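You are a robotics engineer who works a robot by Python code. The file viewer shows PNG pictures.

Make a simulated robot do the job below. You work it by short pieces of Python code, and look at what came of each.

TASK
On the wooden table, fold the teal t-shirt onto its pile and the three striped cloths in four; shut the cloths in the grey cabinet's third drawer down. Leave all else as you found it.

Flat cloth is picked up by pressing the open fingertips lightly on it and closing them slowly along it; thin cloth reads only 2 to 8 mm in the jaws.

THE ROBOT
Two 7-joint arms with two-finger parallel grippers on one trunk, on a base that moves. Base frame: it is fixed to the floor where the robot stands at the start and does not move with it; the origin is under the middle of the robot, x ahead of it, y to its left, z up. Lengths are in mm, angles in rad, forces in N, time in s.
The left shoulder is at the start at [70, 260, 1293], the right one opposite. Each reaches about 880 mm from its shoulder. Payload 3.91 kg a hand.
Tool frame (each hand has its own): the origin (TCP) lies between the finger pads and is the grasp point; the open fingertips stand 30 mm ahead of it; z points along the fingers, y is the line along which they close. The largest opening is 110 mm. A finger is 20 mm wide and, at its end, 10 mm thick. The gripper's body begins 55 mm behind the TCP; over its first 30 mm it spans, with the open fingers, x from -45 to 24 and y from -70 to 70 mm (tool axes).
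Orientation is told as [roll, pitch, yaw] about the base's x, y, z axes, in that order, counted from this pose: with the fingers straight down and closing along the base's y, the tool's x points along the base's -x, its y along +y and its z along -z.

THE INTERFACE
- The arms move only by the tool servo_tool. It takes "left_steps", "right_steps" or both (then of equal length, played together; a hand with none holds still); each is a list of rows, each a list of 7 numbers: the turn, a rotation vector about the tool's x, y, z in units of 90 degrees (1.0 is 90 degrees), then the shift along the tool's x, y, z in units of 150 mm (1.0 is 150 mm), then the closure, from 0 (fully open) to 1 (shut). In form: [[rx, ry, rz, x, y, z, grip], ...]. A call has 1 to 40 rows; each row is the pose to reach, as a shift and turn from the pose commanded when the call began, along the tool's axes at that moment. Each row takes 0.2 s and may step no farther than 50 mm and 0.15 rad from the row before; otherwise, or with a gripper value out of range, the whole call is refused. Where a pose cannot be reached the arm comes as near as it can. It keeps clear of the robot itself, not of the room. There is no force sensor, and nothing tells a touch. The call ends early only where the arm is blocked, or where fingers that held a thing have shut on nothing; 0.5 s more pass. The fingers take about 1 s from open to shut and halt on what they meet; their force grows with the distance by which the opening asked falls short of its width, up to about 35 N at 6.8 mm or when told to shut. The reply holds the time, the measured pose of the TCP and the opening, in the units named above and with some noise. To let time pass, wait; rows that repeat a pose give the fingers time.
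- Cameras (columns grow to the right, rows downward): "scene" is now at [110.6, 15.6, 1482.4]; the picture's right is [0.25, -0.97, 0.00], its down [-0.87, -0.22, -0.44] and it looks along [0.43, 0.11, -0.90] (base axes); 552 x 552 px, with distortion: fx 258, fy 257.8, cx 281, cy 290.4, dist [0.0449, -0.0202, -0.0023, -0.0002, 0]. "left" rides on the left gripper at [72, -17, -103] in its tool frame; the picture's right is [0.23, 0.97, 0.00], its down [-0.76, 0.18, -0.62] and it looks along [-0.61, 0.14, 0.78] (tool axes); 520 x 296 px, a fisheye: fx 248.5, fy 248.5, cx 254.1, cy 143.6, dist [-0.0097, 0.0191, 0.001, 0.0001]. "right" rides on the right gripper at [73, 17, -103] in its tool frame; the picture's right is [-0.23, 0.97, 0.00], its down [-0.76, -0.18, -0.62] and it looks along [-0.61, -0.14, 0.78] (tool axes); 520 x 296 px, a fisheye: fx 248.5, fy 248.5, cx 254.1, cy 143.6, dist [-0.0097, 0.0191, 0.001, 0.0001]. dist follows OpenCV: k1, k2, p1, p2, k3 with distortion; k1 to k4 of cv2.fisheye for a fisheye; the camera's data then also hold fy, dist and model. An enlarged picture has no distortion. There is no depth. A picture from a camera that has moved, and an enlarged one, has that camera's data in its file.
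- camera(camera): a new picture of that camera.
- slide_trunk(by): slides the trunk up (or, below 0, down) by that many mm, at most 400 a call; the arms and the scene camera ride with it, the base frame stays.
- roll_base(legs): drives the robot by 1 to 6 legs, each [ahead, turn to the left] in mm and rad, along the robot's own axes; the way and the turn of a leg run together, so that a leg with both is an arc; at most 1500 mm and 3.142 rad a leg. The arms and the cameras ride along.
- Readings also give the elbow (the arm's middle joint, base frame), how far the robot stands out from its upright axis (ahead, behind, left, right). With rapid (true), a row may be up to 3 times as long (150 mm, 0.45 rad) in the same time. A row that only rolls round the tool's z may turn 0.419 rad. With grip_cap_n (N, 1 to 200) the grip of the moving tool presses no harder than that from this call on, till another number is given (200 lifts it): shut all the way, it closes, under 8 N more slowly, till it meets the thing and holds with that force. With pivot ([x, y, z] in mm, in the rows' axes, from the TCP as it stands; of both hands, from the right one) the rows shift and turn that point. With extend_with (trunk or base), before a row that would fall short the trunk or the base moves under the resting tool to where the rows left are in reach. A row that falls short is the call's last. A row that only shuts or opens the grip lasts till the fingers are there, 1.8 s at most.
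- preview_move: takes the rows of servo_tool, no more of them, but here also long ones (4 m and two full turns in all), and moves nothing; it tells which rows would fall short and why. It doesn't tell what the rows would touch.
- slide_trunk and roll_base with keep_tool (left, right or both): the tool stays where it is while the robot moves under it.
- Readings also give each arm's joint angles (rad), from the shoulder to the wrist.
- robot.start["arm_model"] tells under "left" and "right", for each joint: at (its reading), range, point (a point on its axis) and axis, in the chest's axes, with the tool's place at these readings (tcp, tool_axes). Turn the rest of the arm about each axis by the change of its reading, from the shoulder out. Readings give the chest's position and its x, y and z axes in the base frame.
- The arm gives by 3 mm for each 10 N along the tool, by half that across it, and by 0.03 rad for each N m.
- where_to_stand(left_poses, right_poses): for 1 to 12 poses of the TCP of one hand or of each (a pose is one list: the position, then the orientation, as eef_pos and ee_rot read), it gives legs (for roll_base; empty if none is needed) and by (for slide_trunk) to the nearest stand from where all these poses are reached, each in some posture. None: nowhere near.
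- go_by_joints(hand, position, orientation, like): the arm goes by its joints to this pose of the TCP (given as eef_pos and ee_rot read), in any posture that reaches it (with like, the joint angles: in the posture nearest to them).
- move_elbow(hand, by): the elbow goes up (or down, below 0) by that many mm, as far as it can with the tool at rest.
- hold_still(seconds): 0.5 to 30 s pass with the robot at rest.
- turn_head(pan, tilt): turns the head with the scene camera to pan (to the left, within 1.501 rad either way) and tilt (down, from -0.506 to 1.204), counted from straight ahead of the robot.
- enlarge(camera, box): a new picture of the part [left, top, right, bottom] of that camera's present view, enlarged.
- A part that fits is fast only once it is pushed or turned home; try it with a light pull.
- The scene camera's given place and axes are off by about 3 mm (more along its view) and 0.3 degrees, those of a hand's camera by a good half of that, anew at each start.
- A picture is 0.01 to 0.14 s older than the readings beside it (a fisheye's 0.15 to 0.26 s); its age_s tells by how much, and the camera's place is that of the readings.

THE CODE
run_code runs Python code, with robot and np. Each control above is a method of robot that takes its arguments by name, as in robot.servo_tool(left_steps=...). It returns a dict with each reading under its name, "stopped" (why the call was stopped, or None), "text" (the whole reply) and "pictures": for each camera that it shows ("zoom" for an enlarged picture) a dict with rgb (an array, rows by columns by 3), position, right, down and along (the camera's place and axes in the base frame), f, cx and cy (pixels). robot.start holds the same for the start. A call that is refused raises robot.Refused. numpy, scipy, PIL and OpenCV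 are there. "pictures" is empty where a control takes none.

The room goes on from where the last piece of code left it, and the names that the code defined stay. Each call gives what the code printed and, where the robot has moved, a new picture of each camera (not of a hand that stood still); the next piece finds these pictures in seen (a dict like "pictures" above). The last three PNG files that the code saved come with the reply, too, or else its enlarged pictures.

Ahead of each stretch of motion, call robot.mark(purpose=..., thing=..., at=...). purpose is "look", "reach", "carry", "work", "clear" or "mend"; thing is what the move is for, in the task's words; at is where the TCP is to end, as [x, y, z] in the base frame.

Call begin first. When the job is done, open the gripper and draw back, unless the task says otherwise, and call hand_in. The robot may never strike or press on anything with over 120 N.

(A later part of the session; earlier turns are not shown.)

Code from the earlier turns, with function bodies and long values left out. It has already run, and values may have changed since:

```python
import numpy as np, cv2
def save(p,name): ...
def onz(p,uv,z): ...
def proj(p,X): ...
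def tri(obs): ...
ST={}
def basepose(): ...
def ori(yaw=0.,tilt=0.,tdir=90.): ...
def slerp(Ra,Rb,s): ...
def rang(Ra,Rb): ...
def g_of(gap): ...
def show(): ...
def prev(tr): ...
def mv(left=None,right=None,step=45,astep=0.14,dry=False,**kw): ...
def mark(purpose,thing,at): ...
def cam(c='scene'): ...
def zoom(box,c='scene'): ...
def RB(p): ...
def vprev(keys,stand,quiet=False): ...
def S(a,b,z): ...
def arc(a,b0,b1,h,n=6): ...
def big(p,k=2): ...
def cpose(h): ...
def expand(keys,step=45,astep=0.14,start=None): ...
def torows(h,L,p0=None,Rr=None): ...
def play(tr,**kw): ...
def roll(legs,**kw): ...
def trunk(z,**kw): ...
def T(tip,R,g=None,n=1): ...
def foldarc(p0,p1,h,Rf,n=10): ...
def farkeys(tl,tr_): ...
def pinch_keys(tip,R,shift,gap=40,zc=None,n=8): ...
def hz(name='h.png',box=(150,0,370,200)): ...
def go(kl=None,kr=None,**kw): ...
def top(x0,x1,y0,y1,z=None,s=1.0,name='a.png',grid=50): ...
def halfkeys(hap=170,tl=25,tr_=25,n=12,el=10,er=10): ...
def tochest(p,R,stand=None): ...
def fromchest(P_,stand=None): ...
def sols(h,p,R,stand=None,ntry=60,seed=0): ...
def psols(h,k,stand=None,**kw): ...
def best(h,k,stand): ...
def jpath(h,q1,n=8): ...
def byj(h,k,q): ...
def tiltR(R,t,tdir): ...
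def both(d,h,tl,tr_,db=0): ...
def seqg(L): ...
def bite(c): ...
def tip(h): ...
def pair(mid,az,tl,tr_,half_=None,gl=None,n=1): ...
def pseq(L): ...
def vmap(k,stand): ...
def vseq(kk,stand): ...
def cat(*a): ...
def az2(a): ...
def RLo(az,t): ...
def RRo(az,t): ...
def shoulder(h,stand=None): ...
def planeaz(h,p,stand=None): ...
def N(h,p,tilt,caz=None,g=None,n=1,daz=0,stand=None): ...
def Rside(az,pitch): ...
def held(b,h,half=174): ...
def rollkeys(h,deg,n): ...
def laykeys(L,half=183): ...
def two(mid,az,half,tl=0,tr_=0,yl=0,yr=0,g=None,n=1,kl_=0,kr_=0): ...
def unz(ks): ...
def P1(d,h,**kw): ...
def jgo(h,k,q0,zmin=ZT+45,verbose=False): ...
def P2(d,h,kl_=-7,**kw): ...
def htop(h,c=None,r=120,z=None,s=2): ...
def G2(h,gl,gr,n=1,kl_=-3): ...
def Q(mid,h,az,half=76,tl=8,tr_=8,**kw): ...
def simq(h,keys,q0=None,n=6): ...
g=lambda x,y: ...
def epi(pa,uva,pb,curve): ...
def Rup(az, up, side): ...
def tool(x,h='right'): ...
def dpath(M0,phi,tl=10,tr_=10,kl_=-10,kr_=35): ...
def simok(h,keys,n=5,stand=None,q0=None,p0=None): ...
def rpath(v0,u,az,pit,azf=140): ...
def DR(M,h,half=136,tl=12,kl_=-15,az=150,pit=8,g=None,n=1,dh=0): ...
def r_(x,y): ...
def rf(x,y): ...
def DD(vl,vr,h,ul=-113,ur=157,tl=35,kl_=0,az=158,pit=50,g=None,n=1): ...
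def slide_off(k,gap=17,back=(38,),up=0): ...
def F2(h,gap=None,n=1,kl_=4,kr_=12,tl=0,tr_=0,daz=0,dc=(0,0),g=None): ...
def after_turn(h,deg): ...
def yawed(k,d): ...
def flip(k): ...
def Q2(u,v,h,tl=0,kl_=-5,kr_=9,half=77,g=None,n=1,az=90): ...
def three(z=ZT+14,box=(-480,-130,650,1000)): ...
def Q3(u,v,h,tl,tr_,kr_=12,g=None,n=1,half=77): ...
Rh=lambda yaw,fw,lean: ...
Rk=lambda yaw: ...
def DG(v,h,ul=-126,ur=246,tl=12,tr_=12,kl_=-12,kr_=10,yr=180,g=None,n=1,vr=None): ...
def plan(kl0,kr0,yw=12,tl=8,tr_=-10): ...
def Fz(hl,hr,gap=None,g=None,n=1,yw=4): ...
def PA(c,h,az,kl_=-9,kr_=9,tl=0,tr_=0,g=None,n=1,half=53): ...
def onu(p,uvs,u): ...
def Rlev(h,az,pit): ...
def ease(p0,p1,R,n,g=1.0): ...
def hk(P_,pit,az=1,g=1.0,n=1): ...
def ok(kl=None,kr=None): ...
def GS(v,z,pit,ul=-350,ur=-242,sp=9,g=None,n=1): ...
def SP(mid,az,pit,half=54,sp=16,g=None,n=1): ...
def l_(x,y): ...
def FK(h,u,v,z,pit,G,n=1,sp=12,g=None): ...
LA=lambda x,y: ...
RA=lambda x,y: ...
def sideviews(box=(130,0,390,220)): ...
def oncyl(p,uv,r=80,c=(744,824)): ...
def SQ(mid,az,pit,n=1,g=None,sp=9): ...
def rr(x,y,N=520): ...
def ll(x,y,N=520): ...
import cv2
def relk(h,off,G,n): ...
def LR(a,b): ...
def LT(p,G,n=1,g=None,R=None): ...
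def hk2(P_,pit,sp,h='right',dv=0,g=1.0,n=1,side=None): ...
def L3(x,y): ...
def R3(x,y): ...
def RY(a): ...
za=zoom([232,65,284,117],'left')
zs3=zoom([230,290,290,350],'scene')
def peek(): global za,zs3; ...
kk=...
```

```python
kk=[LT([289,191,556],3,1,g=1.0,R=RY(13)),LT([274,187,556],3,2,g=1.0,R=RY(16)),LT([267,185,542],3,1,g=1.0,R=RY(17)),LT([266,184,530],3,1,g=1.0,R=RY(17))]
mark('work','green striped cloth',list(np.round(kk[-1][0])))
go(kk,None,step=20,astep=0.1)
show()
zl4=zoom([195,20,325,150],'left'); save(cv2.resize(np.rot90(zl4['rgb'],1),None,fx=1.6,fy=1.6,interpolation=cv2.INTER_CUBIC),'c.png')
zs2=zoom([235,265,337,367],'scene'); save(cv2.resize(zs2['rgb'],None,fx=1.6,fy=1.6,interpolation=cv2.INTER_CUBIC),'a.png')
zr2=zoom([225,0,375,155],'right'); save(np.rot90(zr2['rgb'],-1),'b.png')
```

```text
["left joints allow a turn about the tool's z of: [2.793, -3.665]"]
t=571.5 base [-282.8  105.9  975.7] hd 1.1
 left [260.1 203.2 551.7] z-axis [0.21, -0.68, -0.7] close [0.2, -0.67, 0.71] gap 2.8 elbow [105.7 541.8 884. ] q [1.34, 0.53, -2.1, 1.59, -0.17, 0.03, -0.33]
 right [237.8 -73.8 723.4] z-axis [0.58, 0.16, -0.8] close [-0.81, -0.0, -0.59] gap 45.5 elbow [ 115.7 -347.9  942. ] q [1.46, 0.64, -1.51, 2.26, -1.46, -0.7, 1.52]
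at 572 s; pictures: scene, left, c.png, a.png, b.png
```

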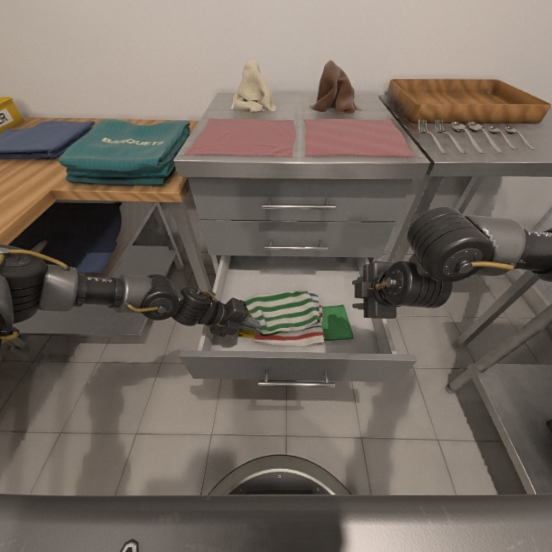

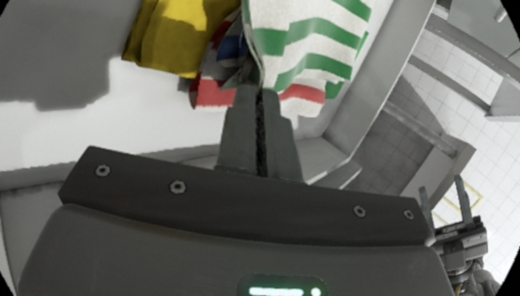

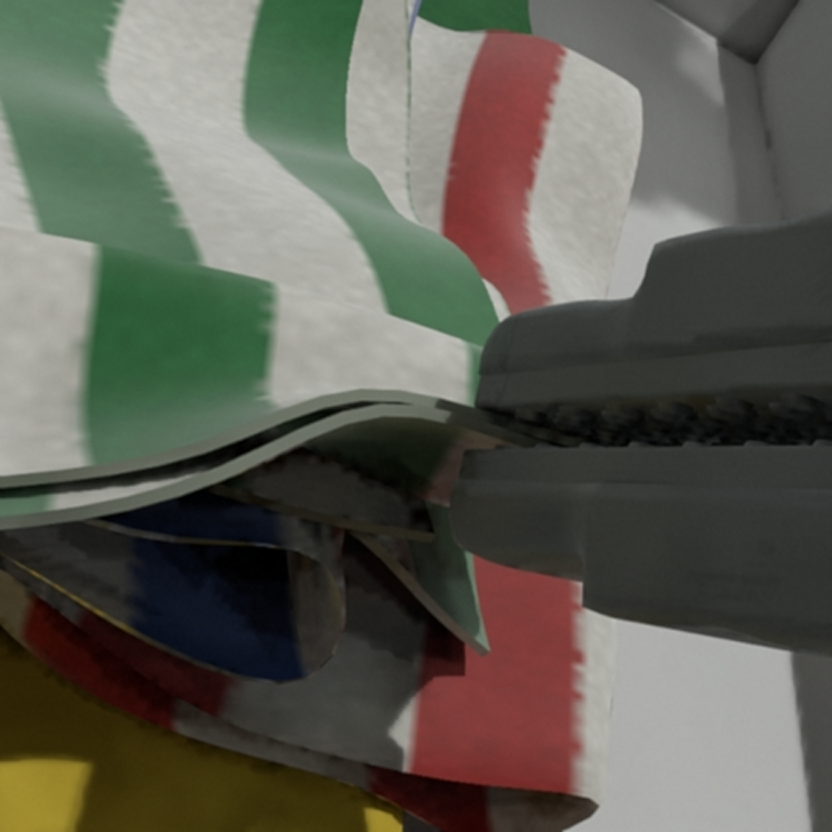

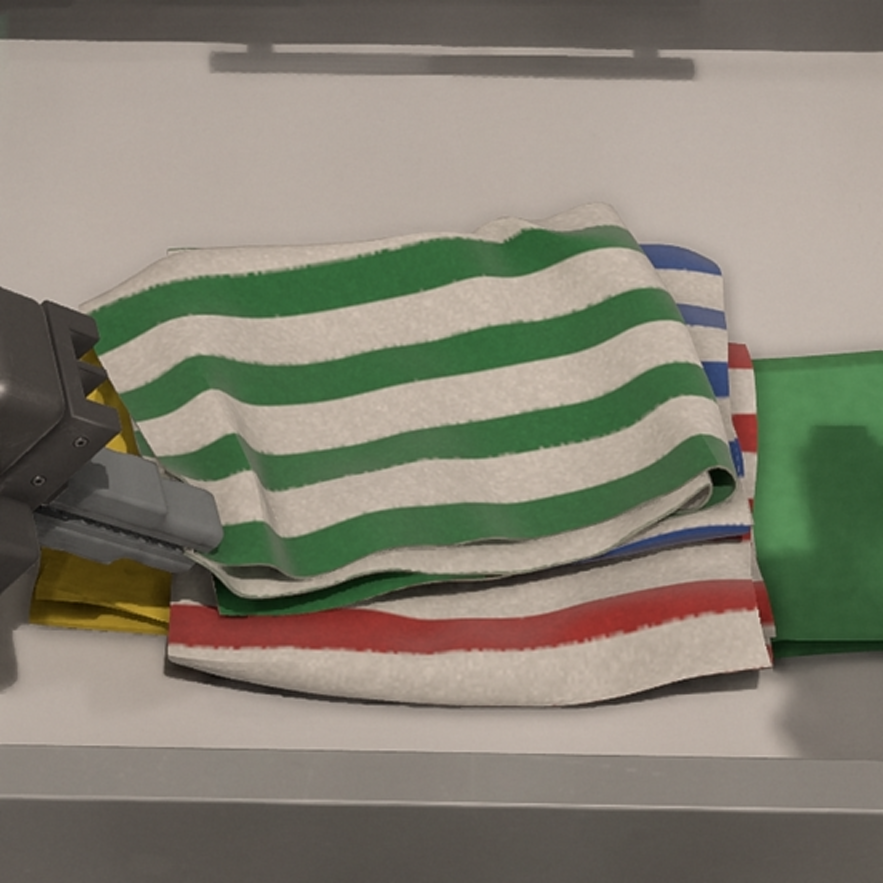

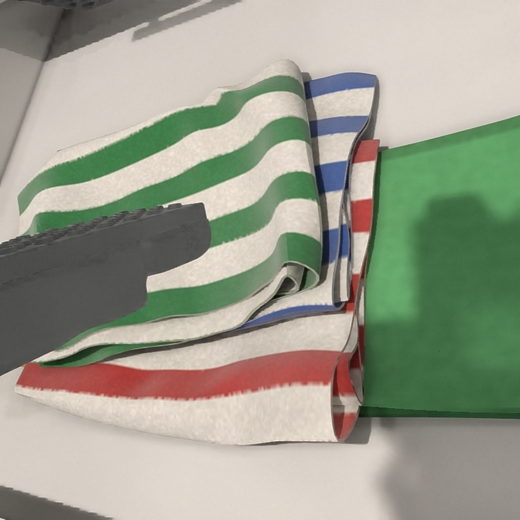

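```python
def S2(x,y): return (zs2,(x/1.6,y/1.6))
def R2_(x,y): return (zr2,rr(x,y))
print('upper far-left',tri([S2(81,307),R2_(18,194)]),np.round(onz(zs2,[(81/1.6,307/1.6)],500)))
print('lower far-left',tri([S2(168,250),R2_(57,151)]))
print('L4 corner',tri([S2(220,614),(zl4,ll(487/1.6,653/1.6))]))
print('crease far',tri([S2(603,203),R2_(288,59)]))
print('crease front',tri([S2(733,482),R2_(319,272)]))
print('blue far right',tri([S2(722,262),R2_(377,80)]))
print('L2 corner',np.round(onz(zs2,[(197/1.6,556/1.6)],537)))
za=zoom([150,0,290,140],'left'); im=np.rot90(za['rgb'],1).astype(float)/255
save(cv2.resize((255*im**0.7).astype(np.uint8),None,fx=1.6,fy=1.6,interpolation=cv2.INTER_CUBIC),'c.png')
```

```text
upper far-left (array([379.8, 240.5, 515.3]), [4.8, 4.8]) [[398. 244. 500.]]
lower far-left (array([412.4, 210.3, 513.6]), [3.4, 3.4])
L4 corner (array([259.9, 179.9, 499.6]), [0.6, 0.6])
crease far (array([459.8,  36.2, 492. ]), [3.5, 3.5])
crease front (array([306.7,  -4.6, 511.5]), [4.5, 4.5])
blue far right (array([438.5, -13. , 478.8]), [4.6, 4.6])
L2 corner [[260. 185. 537.]]
at 572 s; pictures: c.png
```

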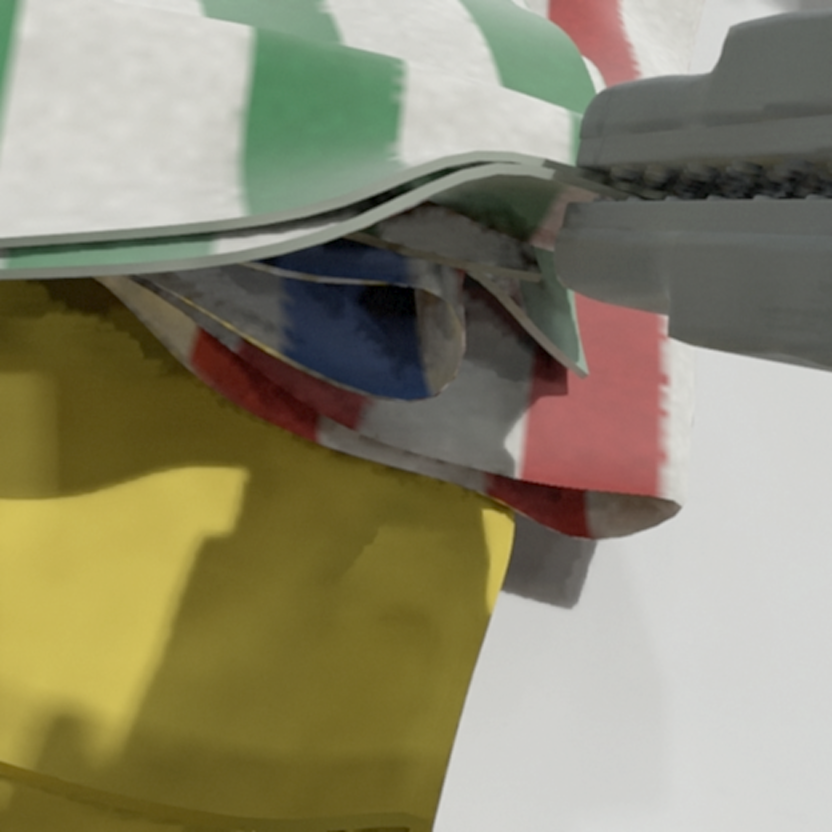

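```python
kk=[LT([267,191,521],3,1,g=1.0,R=RY(17)),LT([267,192,520],10,1,g=g_of(22),R=RY(17)),LT([267,193,519],20,1,g=g_of(26),R=RY(17)),LT([266,198,519],26,1,g=g_of(26),R=RY(17)),LT([263,211,524],26,1,g=g_of(26),R=RY(17)),
    LT([260,224,552],26,2,g=g_of(26),R=RY(18)),LT([255,240,620],26,2,g=g_of(40),R=RY(25)),LT([250,265,700],26,3,g=g_of(70),R=RY(40))]
print(ok(kk,None))
mark('clear','green striped cloth',list(np.round(kk[-1][0])))
go(kk,None,step=36,astep=0.1)
show()
pl=cam('left')
zs2=zoom([230,265,352,367],'scene'); save(cv2.resize(zs2['rgb'],None,fx=1.6,fy=1.6,interpolation=cv2.INTER_CUBIC),'a.png')
zr2=zoom([225,0,375,155],'right'); save(np.rot90(zr2['rgb'],-1),'b.png')
uv=proj(pl,[[350,95,500]])[0]; print(uv)
x0=float(np.clip(uv[0]-90,0,340)); y0=float(np.clip(uv[1]-90,0,116))
zl4=zoom([x0,y0,x0+180,y0+180],'left'); save(cv2.resize(np.rot90(zl4['rgb'],1),None,fx=1.6,fy=1.6,interpolation=cv2.INTER_CUBIC),'c.png')
```

```text
True
["left joints allow a turn about the tool's z of: [3.142, -2.793]"]
t=574.4 base [-282.7  106.   975.2] hd 1.1
 left [241.8 274.6 729.5] z-axis [0.46, -0.54, -0.71] close [0.45, -0.54, 0.71] gap 69.6 elbow [  55.1  628.8 1007. ] q [1.74, 0.81, -2.06, 2.14, -0.43, -0.34, 0.21]
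 right [237.8 -73.8 723.4] z-axis [0.58, 0.16, -0.8] close [-0.81, -0.0, -0.59] gap 45.5 elbow [ 115.7 -347.9  942. ] q [1.46, 0.64, -1.51, 2.26, -1.46, -0.7, 1.52]
[239.7  37.2]
at 574 s; pictures: scene, left, a.png, b.png, c.png
```

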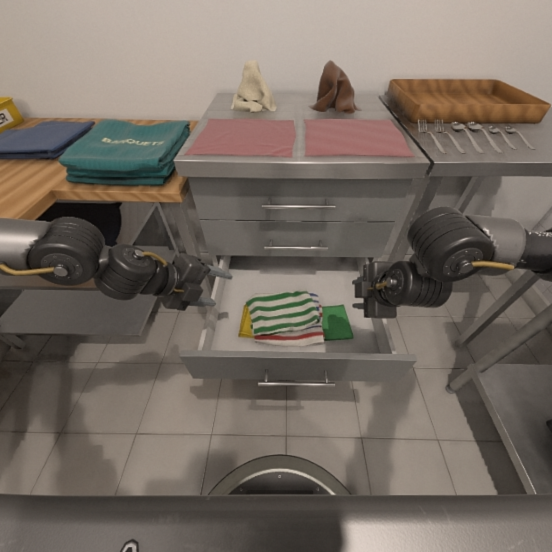

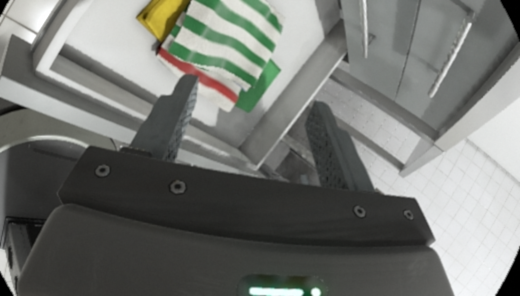

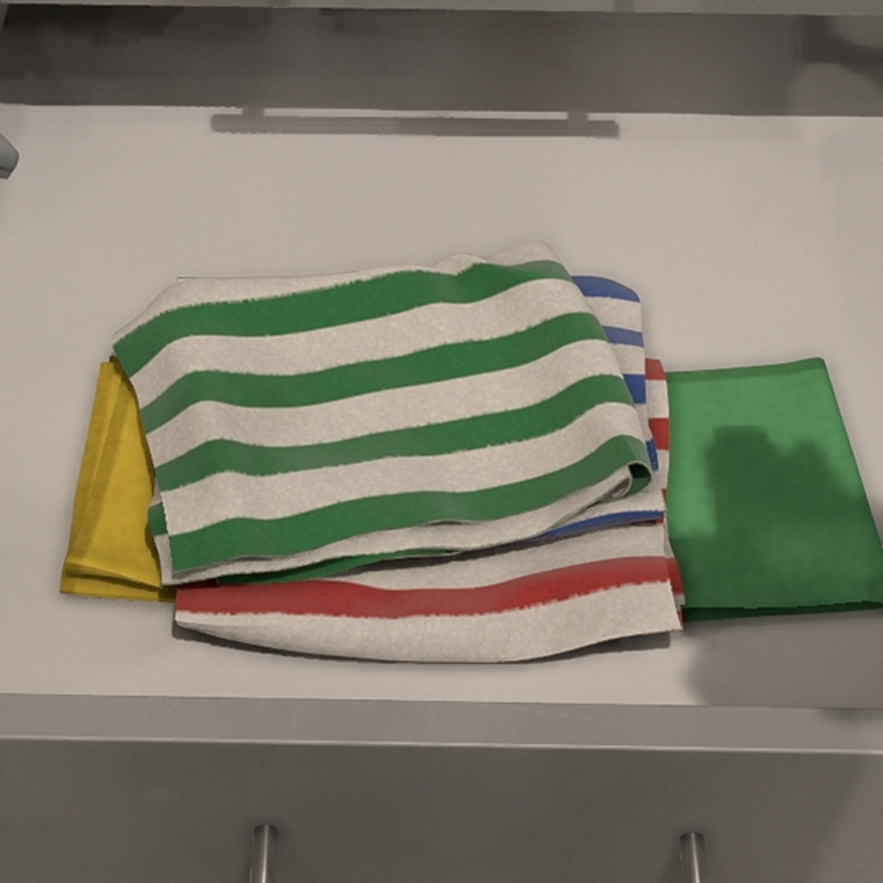

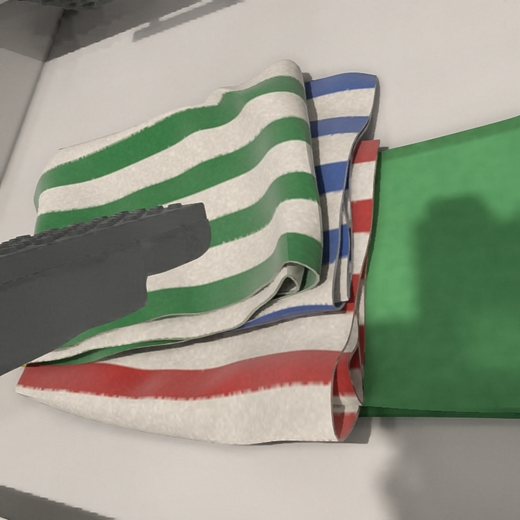

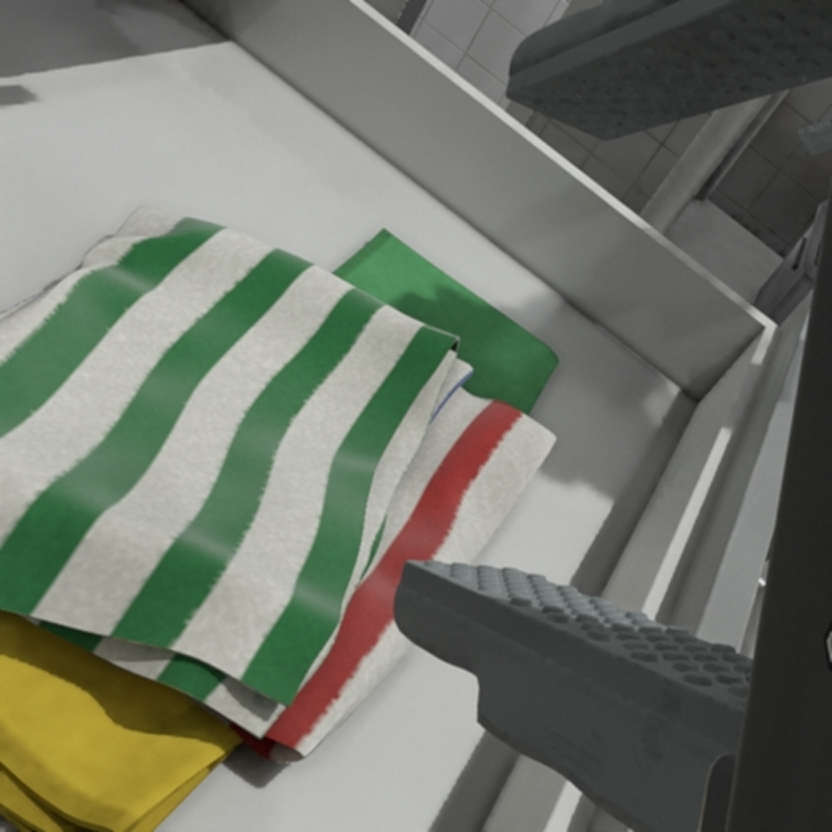

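```python
zb=zoom([400,40,510,190],'right'); save(zb['rgb'],'b.png')
zc=zoom([245,350,347,400],'scene'); save(zc['rgb'],'a.png')
def shutseq(h,pit,sp,dv):
    k=hk2(379,pit,sp,h,dv=dv,g=g_of(36)); R=k[1]
    P0,R0=cpose(h)[:2]
    pre=k[0]-45*R[:,2]
    mid=(np.array([pre[0]+45,(pre[1]+P0[1])/2,690.]),slerp(R0,R,0.6),g_of(40),5)
    return [mid,(pre+[-5,0,40],R,g_of(36),3),(pre,R,g_of(36),1),(k[0],R,g_of(36),2)],[hk2(P_,pit,sp,h,dv=dv,n=4) for P_ in (190,-5)]
for h,sg in (('left',-1),('right',1)):
    for pit,sp in ((35,15),(35,25),(30,20),(40,25),(35,32)):
        a,b=shutseq(h,pit,sg*sp,-sg*30)
        tr=expand({h:a+b},45,0.14)
        t=robot.preview_move(**{h+'_steps':torows(h,tr[h])})['text']
        print(h,pit,sp,len(tr[h]),t[:200].replace('\n',' '))
```

```text
left 35 15 22 left hand would fall short: row 5 (row 5: joint 4 at its end (1 is at the shoulder); short by 23.0 mm and 0.052 rad; another posture of the arm reaches the last pose; with extend_with the robot looks 
left 35 25 22 left hand would fall short: row 5 (row 5: joint 4 at its end (1 is at the shoulder); short by 12.0 mm and 0.017 rad; another posture of the arm reaches the last pose; with extend_with the robot looks 
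left 30 20 22 left hand would fall short: row 5 (row 5: joint 4 at its end (1 is at the shoulder); short by 23.0 mm and 0.052 rad; another posture of the arm reaches the last pose; with extend_with the robot looks 
left 40 25 22 left hand would fall short: row 5 (row 5: joint 4 at its end (1 is at the shoulder); short by 6.0 mm and 0.017 rad; another posture of the arm reaches the last pose; with extend_with the robot looks f
left 35 32 22 every row is in reach
right 35 15 21 right hand would fall short: row 3, 4, 5, 6, 7, 8, 9, 10, 11, 12, 13, 14, 15, 16, 17 (row 3: joint 4, 5 at its end (1 is at the shoulder); short by 17.0 mm and 0.017 rad; another posture of the arm re
right 35 25 21 right hand would fall short: row 4, 5, 6, 7, 12, 13, 14, 15, 16, 17, 18, 19, 20, 21 (row 4: joint 3, 4 at its end (1 is at the shoulder); short by 30.0 mm and 0.052 rad; another posture of the arm rea
right 30 20 21 right hand would fall short: row 3, 4, 5, 6, 7, 8, 9, 10, 11, 12, 13, 14, 15, 16, 17, 18, 19, 20, 21 (row 3: joint 4, 5 at its end (1 is at the shoulder); short by 21.0 mm and 0.035 rad; another postu
right 40 25 21 right hand would fall short: row 4, 5, 6, 7, 12, 13, 14, 15, 16, 17, 18, 19, 20, 21 (row 4: joint 3, 4 at its end (1 is at the shoulder); short by 25.0 mm and 0.035 rad; another posture of the arm rea
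right 35 32 21 right hand would fall short: row 4, 5, 6 (row 4: joint 3, 4 at its end (1 is at the shoulder); short by 25.0 mm and 0.052 rad; another posture of the arm reaches the last pose; with extend_with the ro
at 574 s; pictures: scene, b.png, a.png
```

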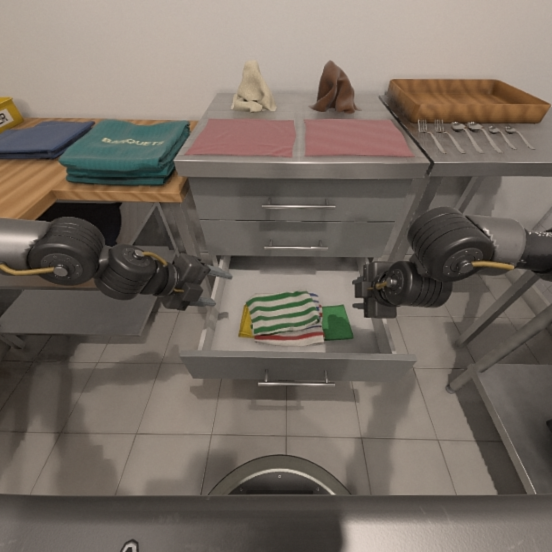

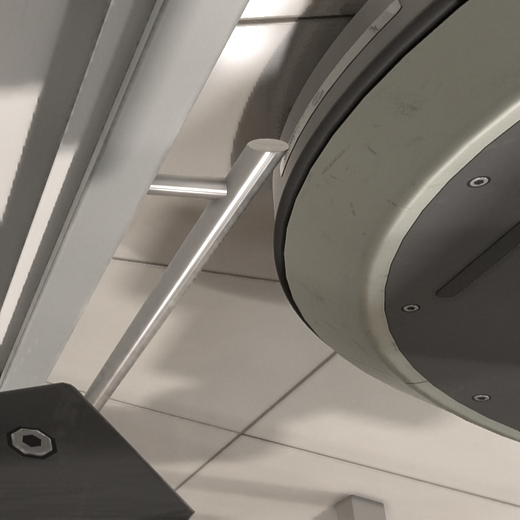

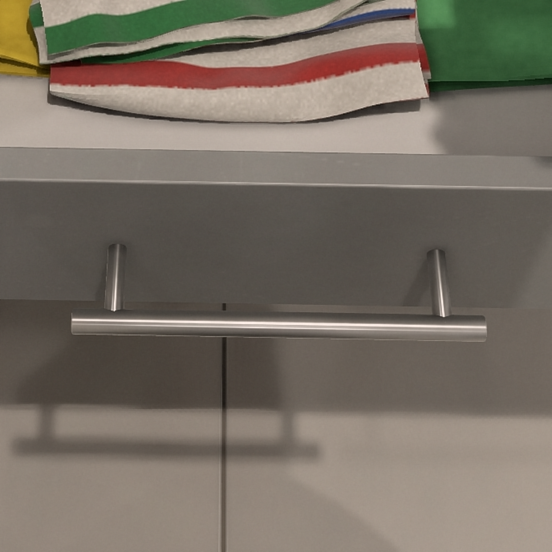

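```python
print(tri([(zc,(486,329)),(zb,(267,146))]), np.round(onz(zb,[(267,146),(95,398)],510.5),1), np.round(onz(zc,[(72,324),(486,329)],510.5),1))
def shutseq(h,pit,sp,dv,P=379):
    k=hk2(P,pit,sp,h,dv=dv,g=g_of(40)); R=k[1]
    P0,R0=cpose(h)[:2]
    pre=k[0]-40*R[:,2]
    m1=(np.array([150,205,668.]),slerp(R0,R,0.55),g_of(50),3)
    m2=(np.array([85,150,620.]),slerp(R0,R,0.9),g_of(40),2)
    return [m1,m2,(pre+[-3,0,22],R,g_of(40),2),(pre,R,g_of(40),1)],[(k[0],R,g_of(40),2)],[hk2(P_,pit,sp,h,dv=dv,n=4) for P_ in (190,-5)]
for pit,sp in ((35,20),(35,25),(38,25),(35,30)):
    a,b,c_=shutseq('left',pit,-sp,25)
    tr=expand({'left':a+b+c_},45,0.14)
    t=robot.preview_move(left_steps=torows('left',tr['left']))['text']
    print(pit,sp,len(tr['left']),t[:200].replace('\n',' '))
a,b,c_=shutseq('left',35,-25,25)
simq('left',a+b+c_)
for k in a+b:
    P,R=k[0],k[1]; up=R[:,1]*np.sign(R[2,1])
    print(np.round(P),'low tip',np.round(P+30*R[:,2]-35*up),'up tip',np.round(P+30*R[:,2]+35*up),'cam',np.round(P+R@np.array([90,-17,-103])))
```

```text
(array([105.6, -28.2, 516. ]), [3.1, 3.1]) [[102.1 -27.9 510.5]
 [101.9 144.1 510.5]] [[108.7 173.4 510.5]
 [110.2 -27.3 510.5]]
35 20 21 every row is in reach
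35 25 21 every row is in reach
38 25 21 every row is in reach
35 30 21 every row is in reach
   [1.25, 0.71, -1.98, 2.37, 0.01, -1.05, 0.03] 0.1 0.0 elbow [ 64.1 597.8 868.1]
   [0.1, 0.34, -1.26, 2.35, 1.0, -1.04, -1.65] 0.0 0.0 elbow [-172.8  465.   611.2]
   [0.03, 0.31, -1.35, 2.15, 0.97, -0.8, -1.49] 0.0 0.0 elbow [-202.6  452.9  605.7]
   [0.05, 0.33, -1.37, 2.08, 0.9, -0.76, -1.38] 0.0 0.0 elbow [-196.3  462.   608.2]
   [0.12, 0.3, -1.35, 1.94, 0.79, -0.75, -1.22] 0.1 0.0 elbow [-169.1  451.1  608.2]
   [0.46, 0.24, -1.13, 1.54, 0.16, -0.7, -0.67] 0.0 0.0 elbow [-40.2 434.8 646.7]
   [0.89, -0.11, -0.99, 0.46, -0.14, -0.13, -0.57] 0.2 0.0 elbow [ 83.5 306.6 752.8]
[150. 205. 668.] low tip [149. 199. 622.] up tip [188. 181. 678.] cam [126. 335. 706.]
[ 85. 150. 620.] low tip [ 86. 139. 575.] up tip [127. 135. 632.] cam [ 37. 277. 642.]
[ 59. 120. 561.] low tip [ 61. 107. 516.] up tip [101. 107. 574.] cam [  3. 245. 578.]
[ 62. 120. 539.] low tip [ 64. 107. 494.] up tip [104. 107. 552.] cam [  6. 245. 556.]
[ 91. 103. 518.] low tip [ 93.  90. 474.] up tip [134.  90. 531.] cam [ 36. 228. 536.]
at 574 s; pictures: scene
```

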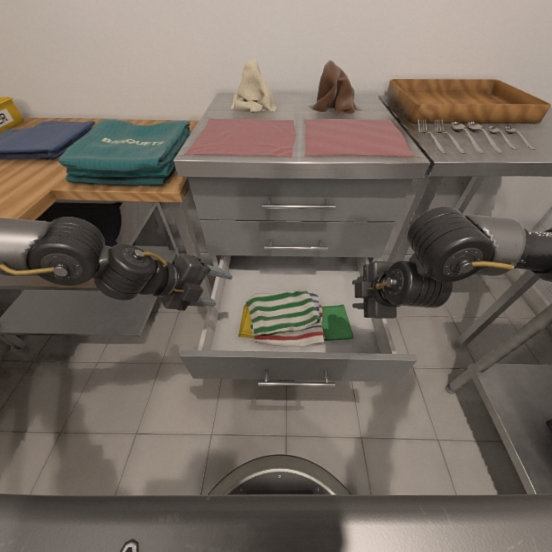

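```python
k=hk2(378.6,35,-25,'left',dv=25,g=g_of(36)); RH=k[1]; PG=k[0]-1.5*RH[:,2]
P0,R0_=cpose('left')[:2]; pre=PG-38*RH[:,2]
kk=[(np.array([150,205,668.]),slerp(R0_,RH,0.55),g_of(50),4),(np.array([85,150,620.]),slerp(R0_,RH,0.9),g_of(38),3),(pre+[-3,0,22],RH,g_of(36),3),(pre+[3,-1,0],RH,g_of(36),1),(PG,RH,g_of(36),2)]
mark('reach','third drawer',list(np.round(PG)))
go(kk,None,step=36,astep=0.1)
show()
zl4=zoom([195,40,325,170],'left'); save(cv2.resize(np.rot90(zl4['rgb'],1),None,fx=1.3,fy=1.3,interpolation=cv2.INTER_CUBIC),'c.png')
zc=zoom([215,310,347,420],'scene'); save(zc['rgb'],'a.png')
```

```text
["left joints allow a turn about the tool's z of: [2.094, -4.538]"]
t=577.7 base [-282.7  105.9  975. ] hd 1.1
 left [ 90.8 104.3 517.9] z-axis [0.74, -0.43, -0.52] close [0.57, 0.0, 0.82] gap 36.8 elbow [-136.8  460.9  616. ] q [0.22, 0.32, -1.5, 1.94, 0.89, -0.77, -1.16]
 right [237.8 -73.8 723.3] z-axis [0.58, 0.16, -0.8] close [-0.81, -0.0, -0.59] gap 45.5 elbow [ 115.7 -347.9  942. ] q [1.46, 0.64, -1.51, 2.26, -1.46, -0.7, 1.52]
at 578 s; pictures: scene, left, c.png, a.png
```

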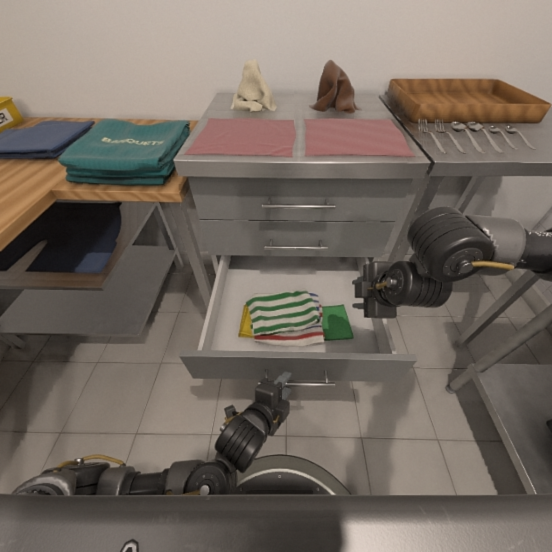

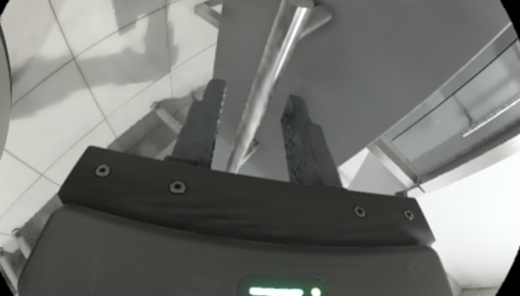

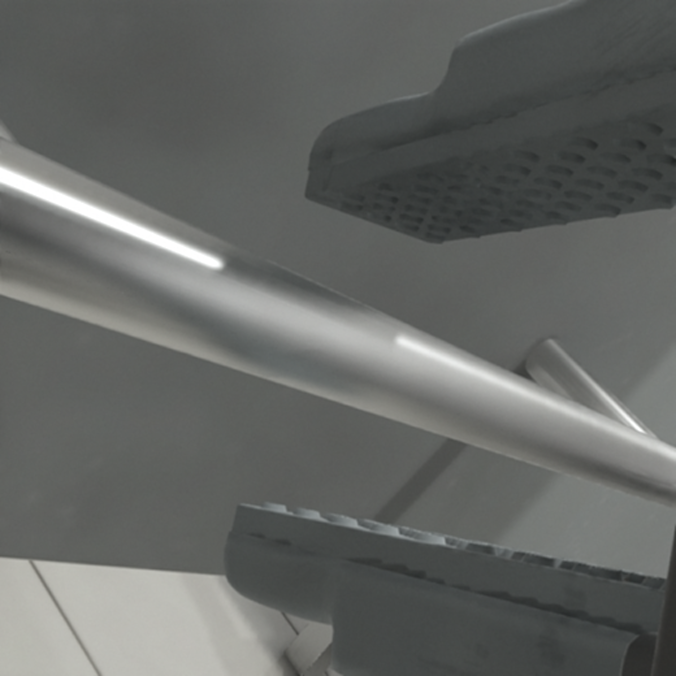

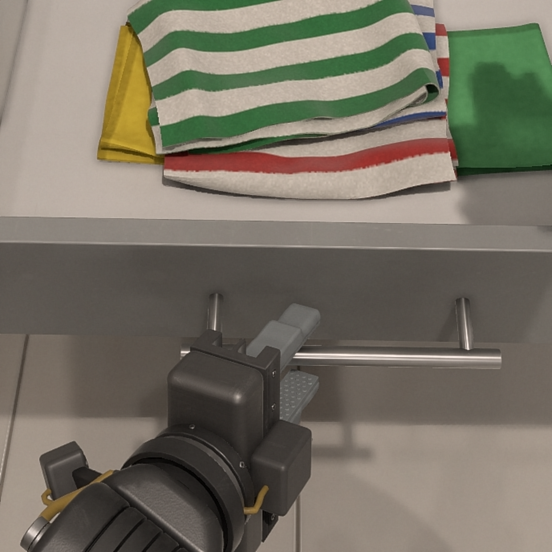

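```python
mark('work','third drawer',list(np.round(PG+[378,0,0])))
go([(PG,RH,1.0,1)],None,grip_cap_n=25)
print(ST['left_gripper_opening'] if 'left_gripper_opening' in ST else '')
n=15
kk=[(PG+np.array([372*(1-np.cos(np.pi*(i+1)/n))/2,0,0]),RH,1.0,1) for i in range(n)]
go(kk,None,step=48,astep=0.1)
show()
zc=zoom([185,170,425,340],'scene'); save(zc['rgb'],'a.png')
```

```text
["left joints allow a turn about the tool's z of: [2.094, -4.538]"]

off left [ 2.5  0.  -1.2] 0.007
["left joints allow a turn about the tool's z of: [4.014, -2.269]"]
t=582.3 base [-281.6  105.7  974.8] hd 1.1
 left [465.  103.6 517.4] z-axis [0.74, -0.43, -0.52] close [0.57, 0.0, 0.82] gap 11.5 elbow [ 79.6 330.9 741. ] q [0.87, -0.04, -1.1, 0.62, -0.12, -0.2, -0.46]
 right [238.6 -74.2 722.8] z-axis [0.58, 0.16, -0.8] close [-0.81, -0.0, -0.59] gap 45.5 elbow [ 115.5 -348.9  942. ] q [1.46, 0.64, -1.51, 2.26, -1.46, -0.7, 1.52]
at 582 s; pictures: scene, left, a.png
```

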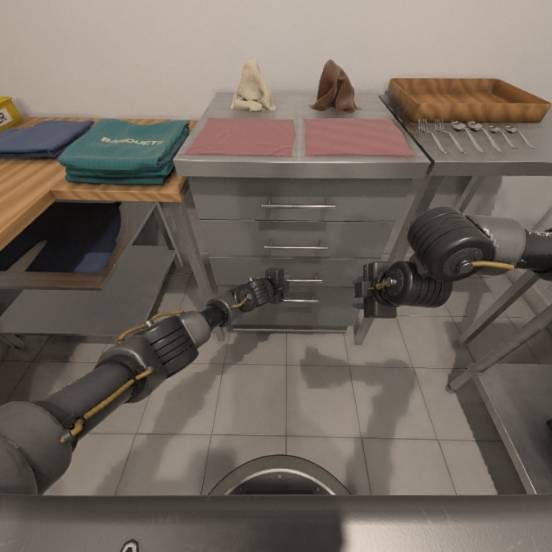

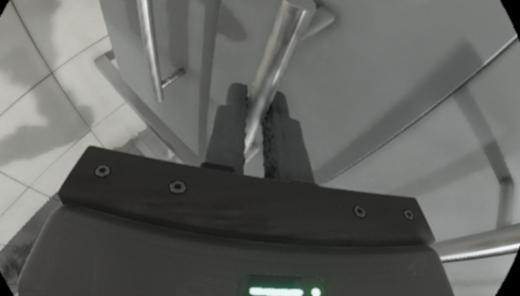

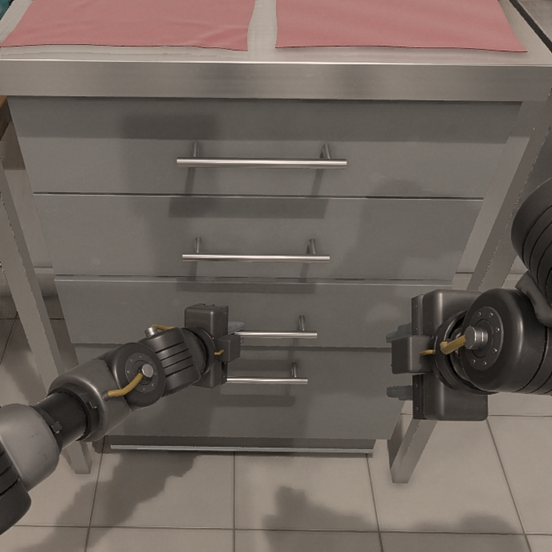

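```python
kk=[(PG+np.array([377,0,0]),RH,1.0,1),(PG+np.array([382,0,0]),RH,1.0,1)]
go(kk,None,step=48,astep=0.1)
show(); print('cmd',np.round(kk[-1][0],1))
zc=zoom([195,225,287,317],'scene'); save(zc['rgb'],'a.png')
zl4=zoom([260,20,520,280],'left'); save(np.rot90(zl4['rgb'],1),'c.png')
```

```text
["left joints allow a turn about the tool's z of: [4.014, -2.443]"]
t=583.1 base [-282.5  105.9  974.9] hd 1.2
 left [471.7 103.5 517.5] z-axis [0.74, -0.43, -0.52] close [0.57, 0.0, 0.82] gap 11.5 elbow [ 83. 317. 750.] q [0.89, -0.08, -1.1, 0.52, -0.12, -0.15, -0.46]
 right [238.  -73.7 723.1] z-axis [0.58, 0.16, -0.8] close [-0.81, -0.0, -0.59] gap 45.5 elbow [ 115.7 -347.9  942. ] q [1.46, 0.64, -1.51, 2.26, -1.46, -0.7, 1.52]
cmd [472.5 103.6 518.6]
at 583 s; pictures: scene, left, a.png, c.png
```

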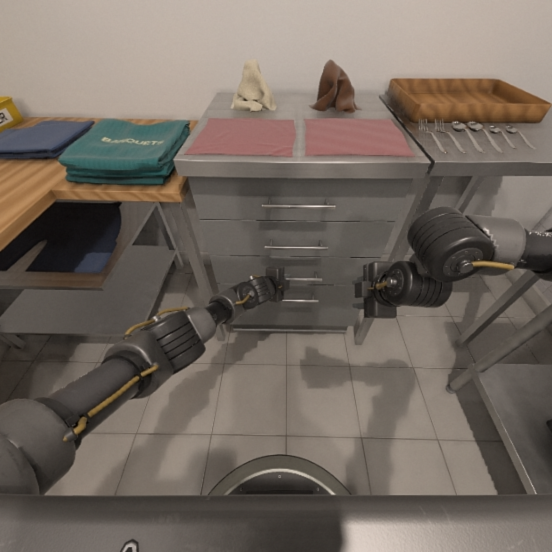

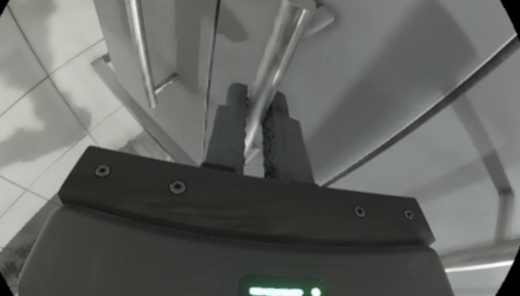

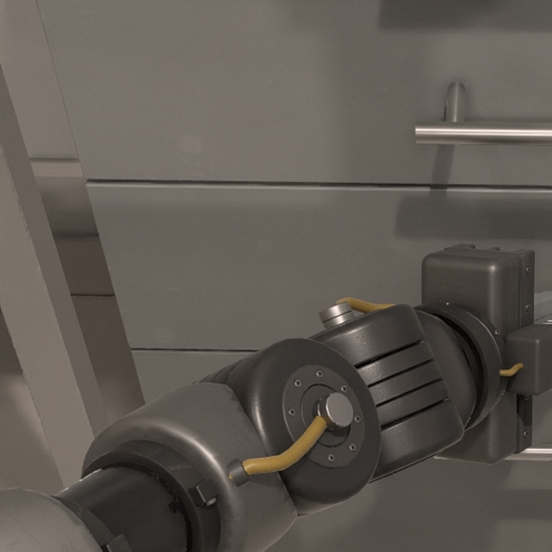

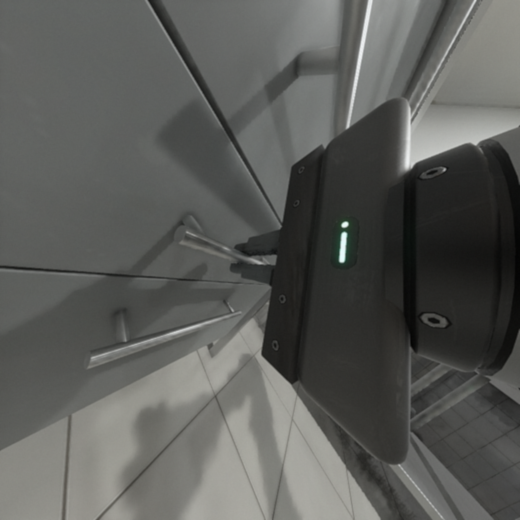

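```python
PE=PG+np.array([380.5,0,0]); zz=RH[:,2]
kl=[(PE,RH,g_of(36),1),(PE-12*zz,RH,g_of(36),1),(PE-45*zz,RH,g_of(36),2),(PE-45*zz+[-70,35,25],RH,g_of(80),2),(PE-45*zz+[-170,95,60],RH,0.0,3)]
PR,RR_=cpose('right')[:2]
kr=[(PR,RR_,g,n) for g,n in ((g_of(46),1),(g_of(46),1),(g_of(60),2),(g_of(85),2),(0.0,3))]
print(ok(kl,kr))
mark('clear','third drawer',list(np.round(kl[-1][0])))
go(kl[:1],None,step=45,astep=0.1)
go(kl[1:],kr[1:],step=45,astep=0.1)
show()
zc=zoom([185,160,425,340],'scene'); save(zc['rgb'],'a.png')
zt=zoom([20,80,220,220],'scene'); save(zt['rgb'],'b.png')
zl4=zoom([200,0,460,260],'left'); save(np.rot90(zl4['rgb'],1),'c.png')
```

```text
True
["left joints allow a turn about the tool's z of: [4.014, -2.443]"]
["left joints allow a turn about the tool's z of: [3.316, -4.014]", "right joints allow a turn about the tool's z of: [1.396, -4.538]"]
t=585.9 base [-282.7  105.8  974.8] hd 1.1
 left [267.6 217.7 601.7] z-axis [0.74, -0.42, -0.52] close [0.58, 0.0, 0.82] gap 109.5 elbow [-39.4 560.4 702. ] q [0.55, 0.6, -1.07, 1.93, -0.13, -0.82, -0.34]
 right [238.4 -74.1 723.1] z-axis [0.58, 0.16, -0.8] close [-0.81, -0.0, -0.59] gap 109.9 elbow [ 115.3 -349.9  949. ] q [1.49, 0.65, -1.55, 2.25, -1.43, -0.7, 1.51]
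at 586 s; pictures: scene, right, left, a.png, b.png, c.png
```

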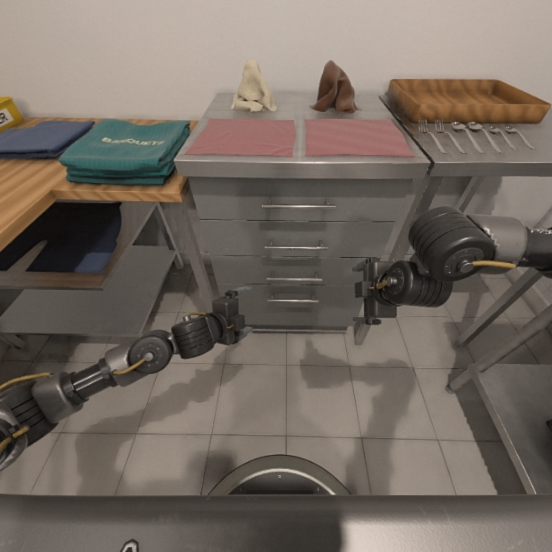

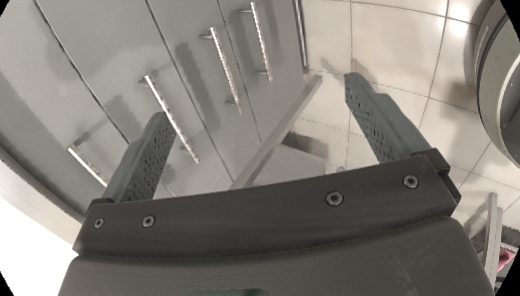

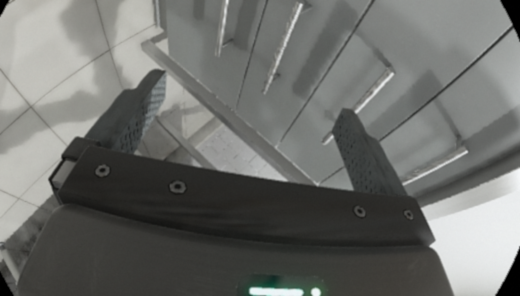

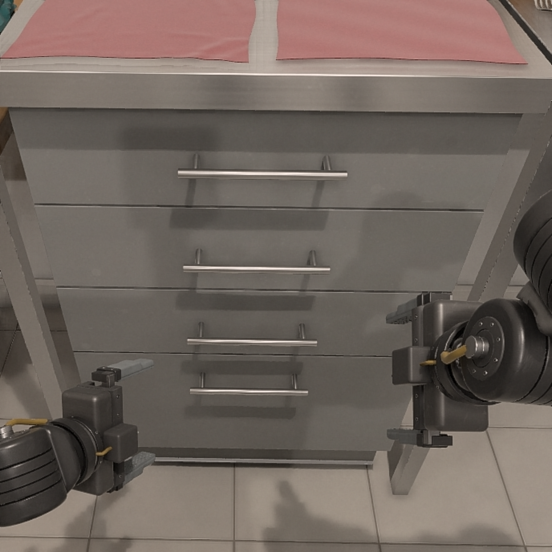

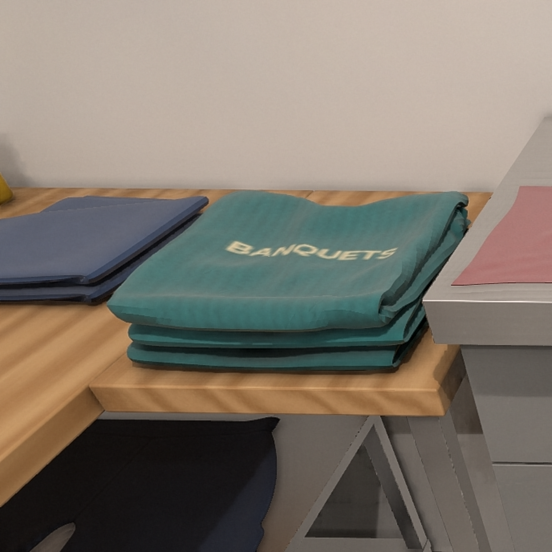

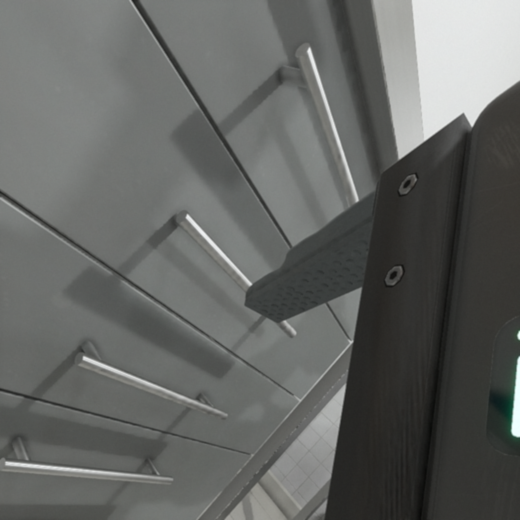

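Request:
hand_in()

```text
Handed in.
```

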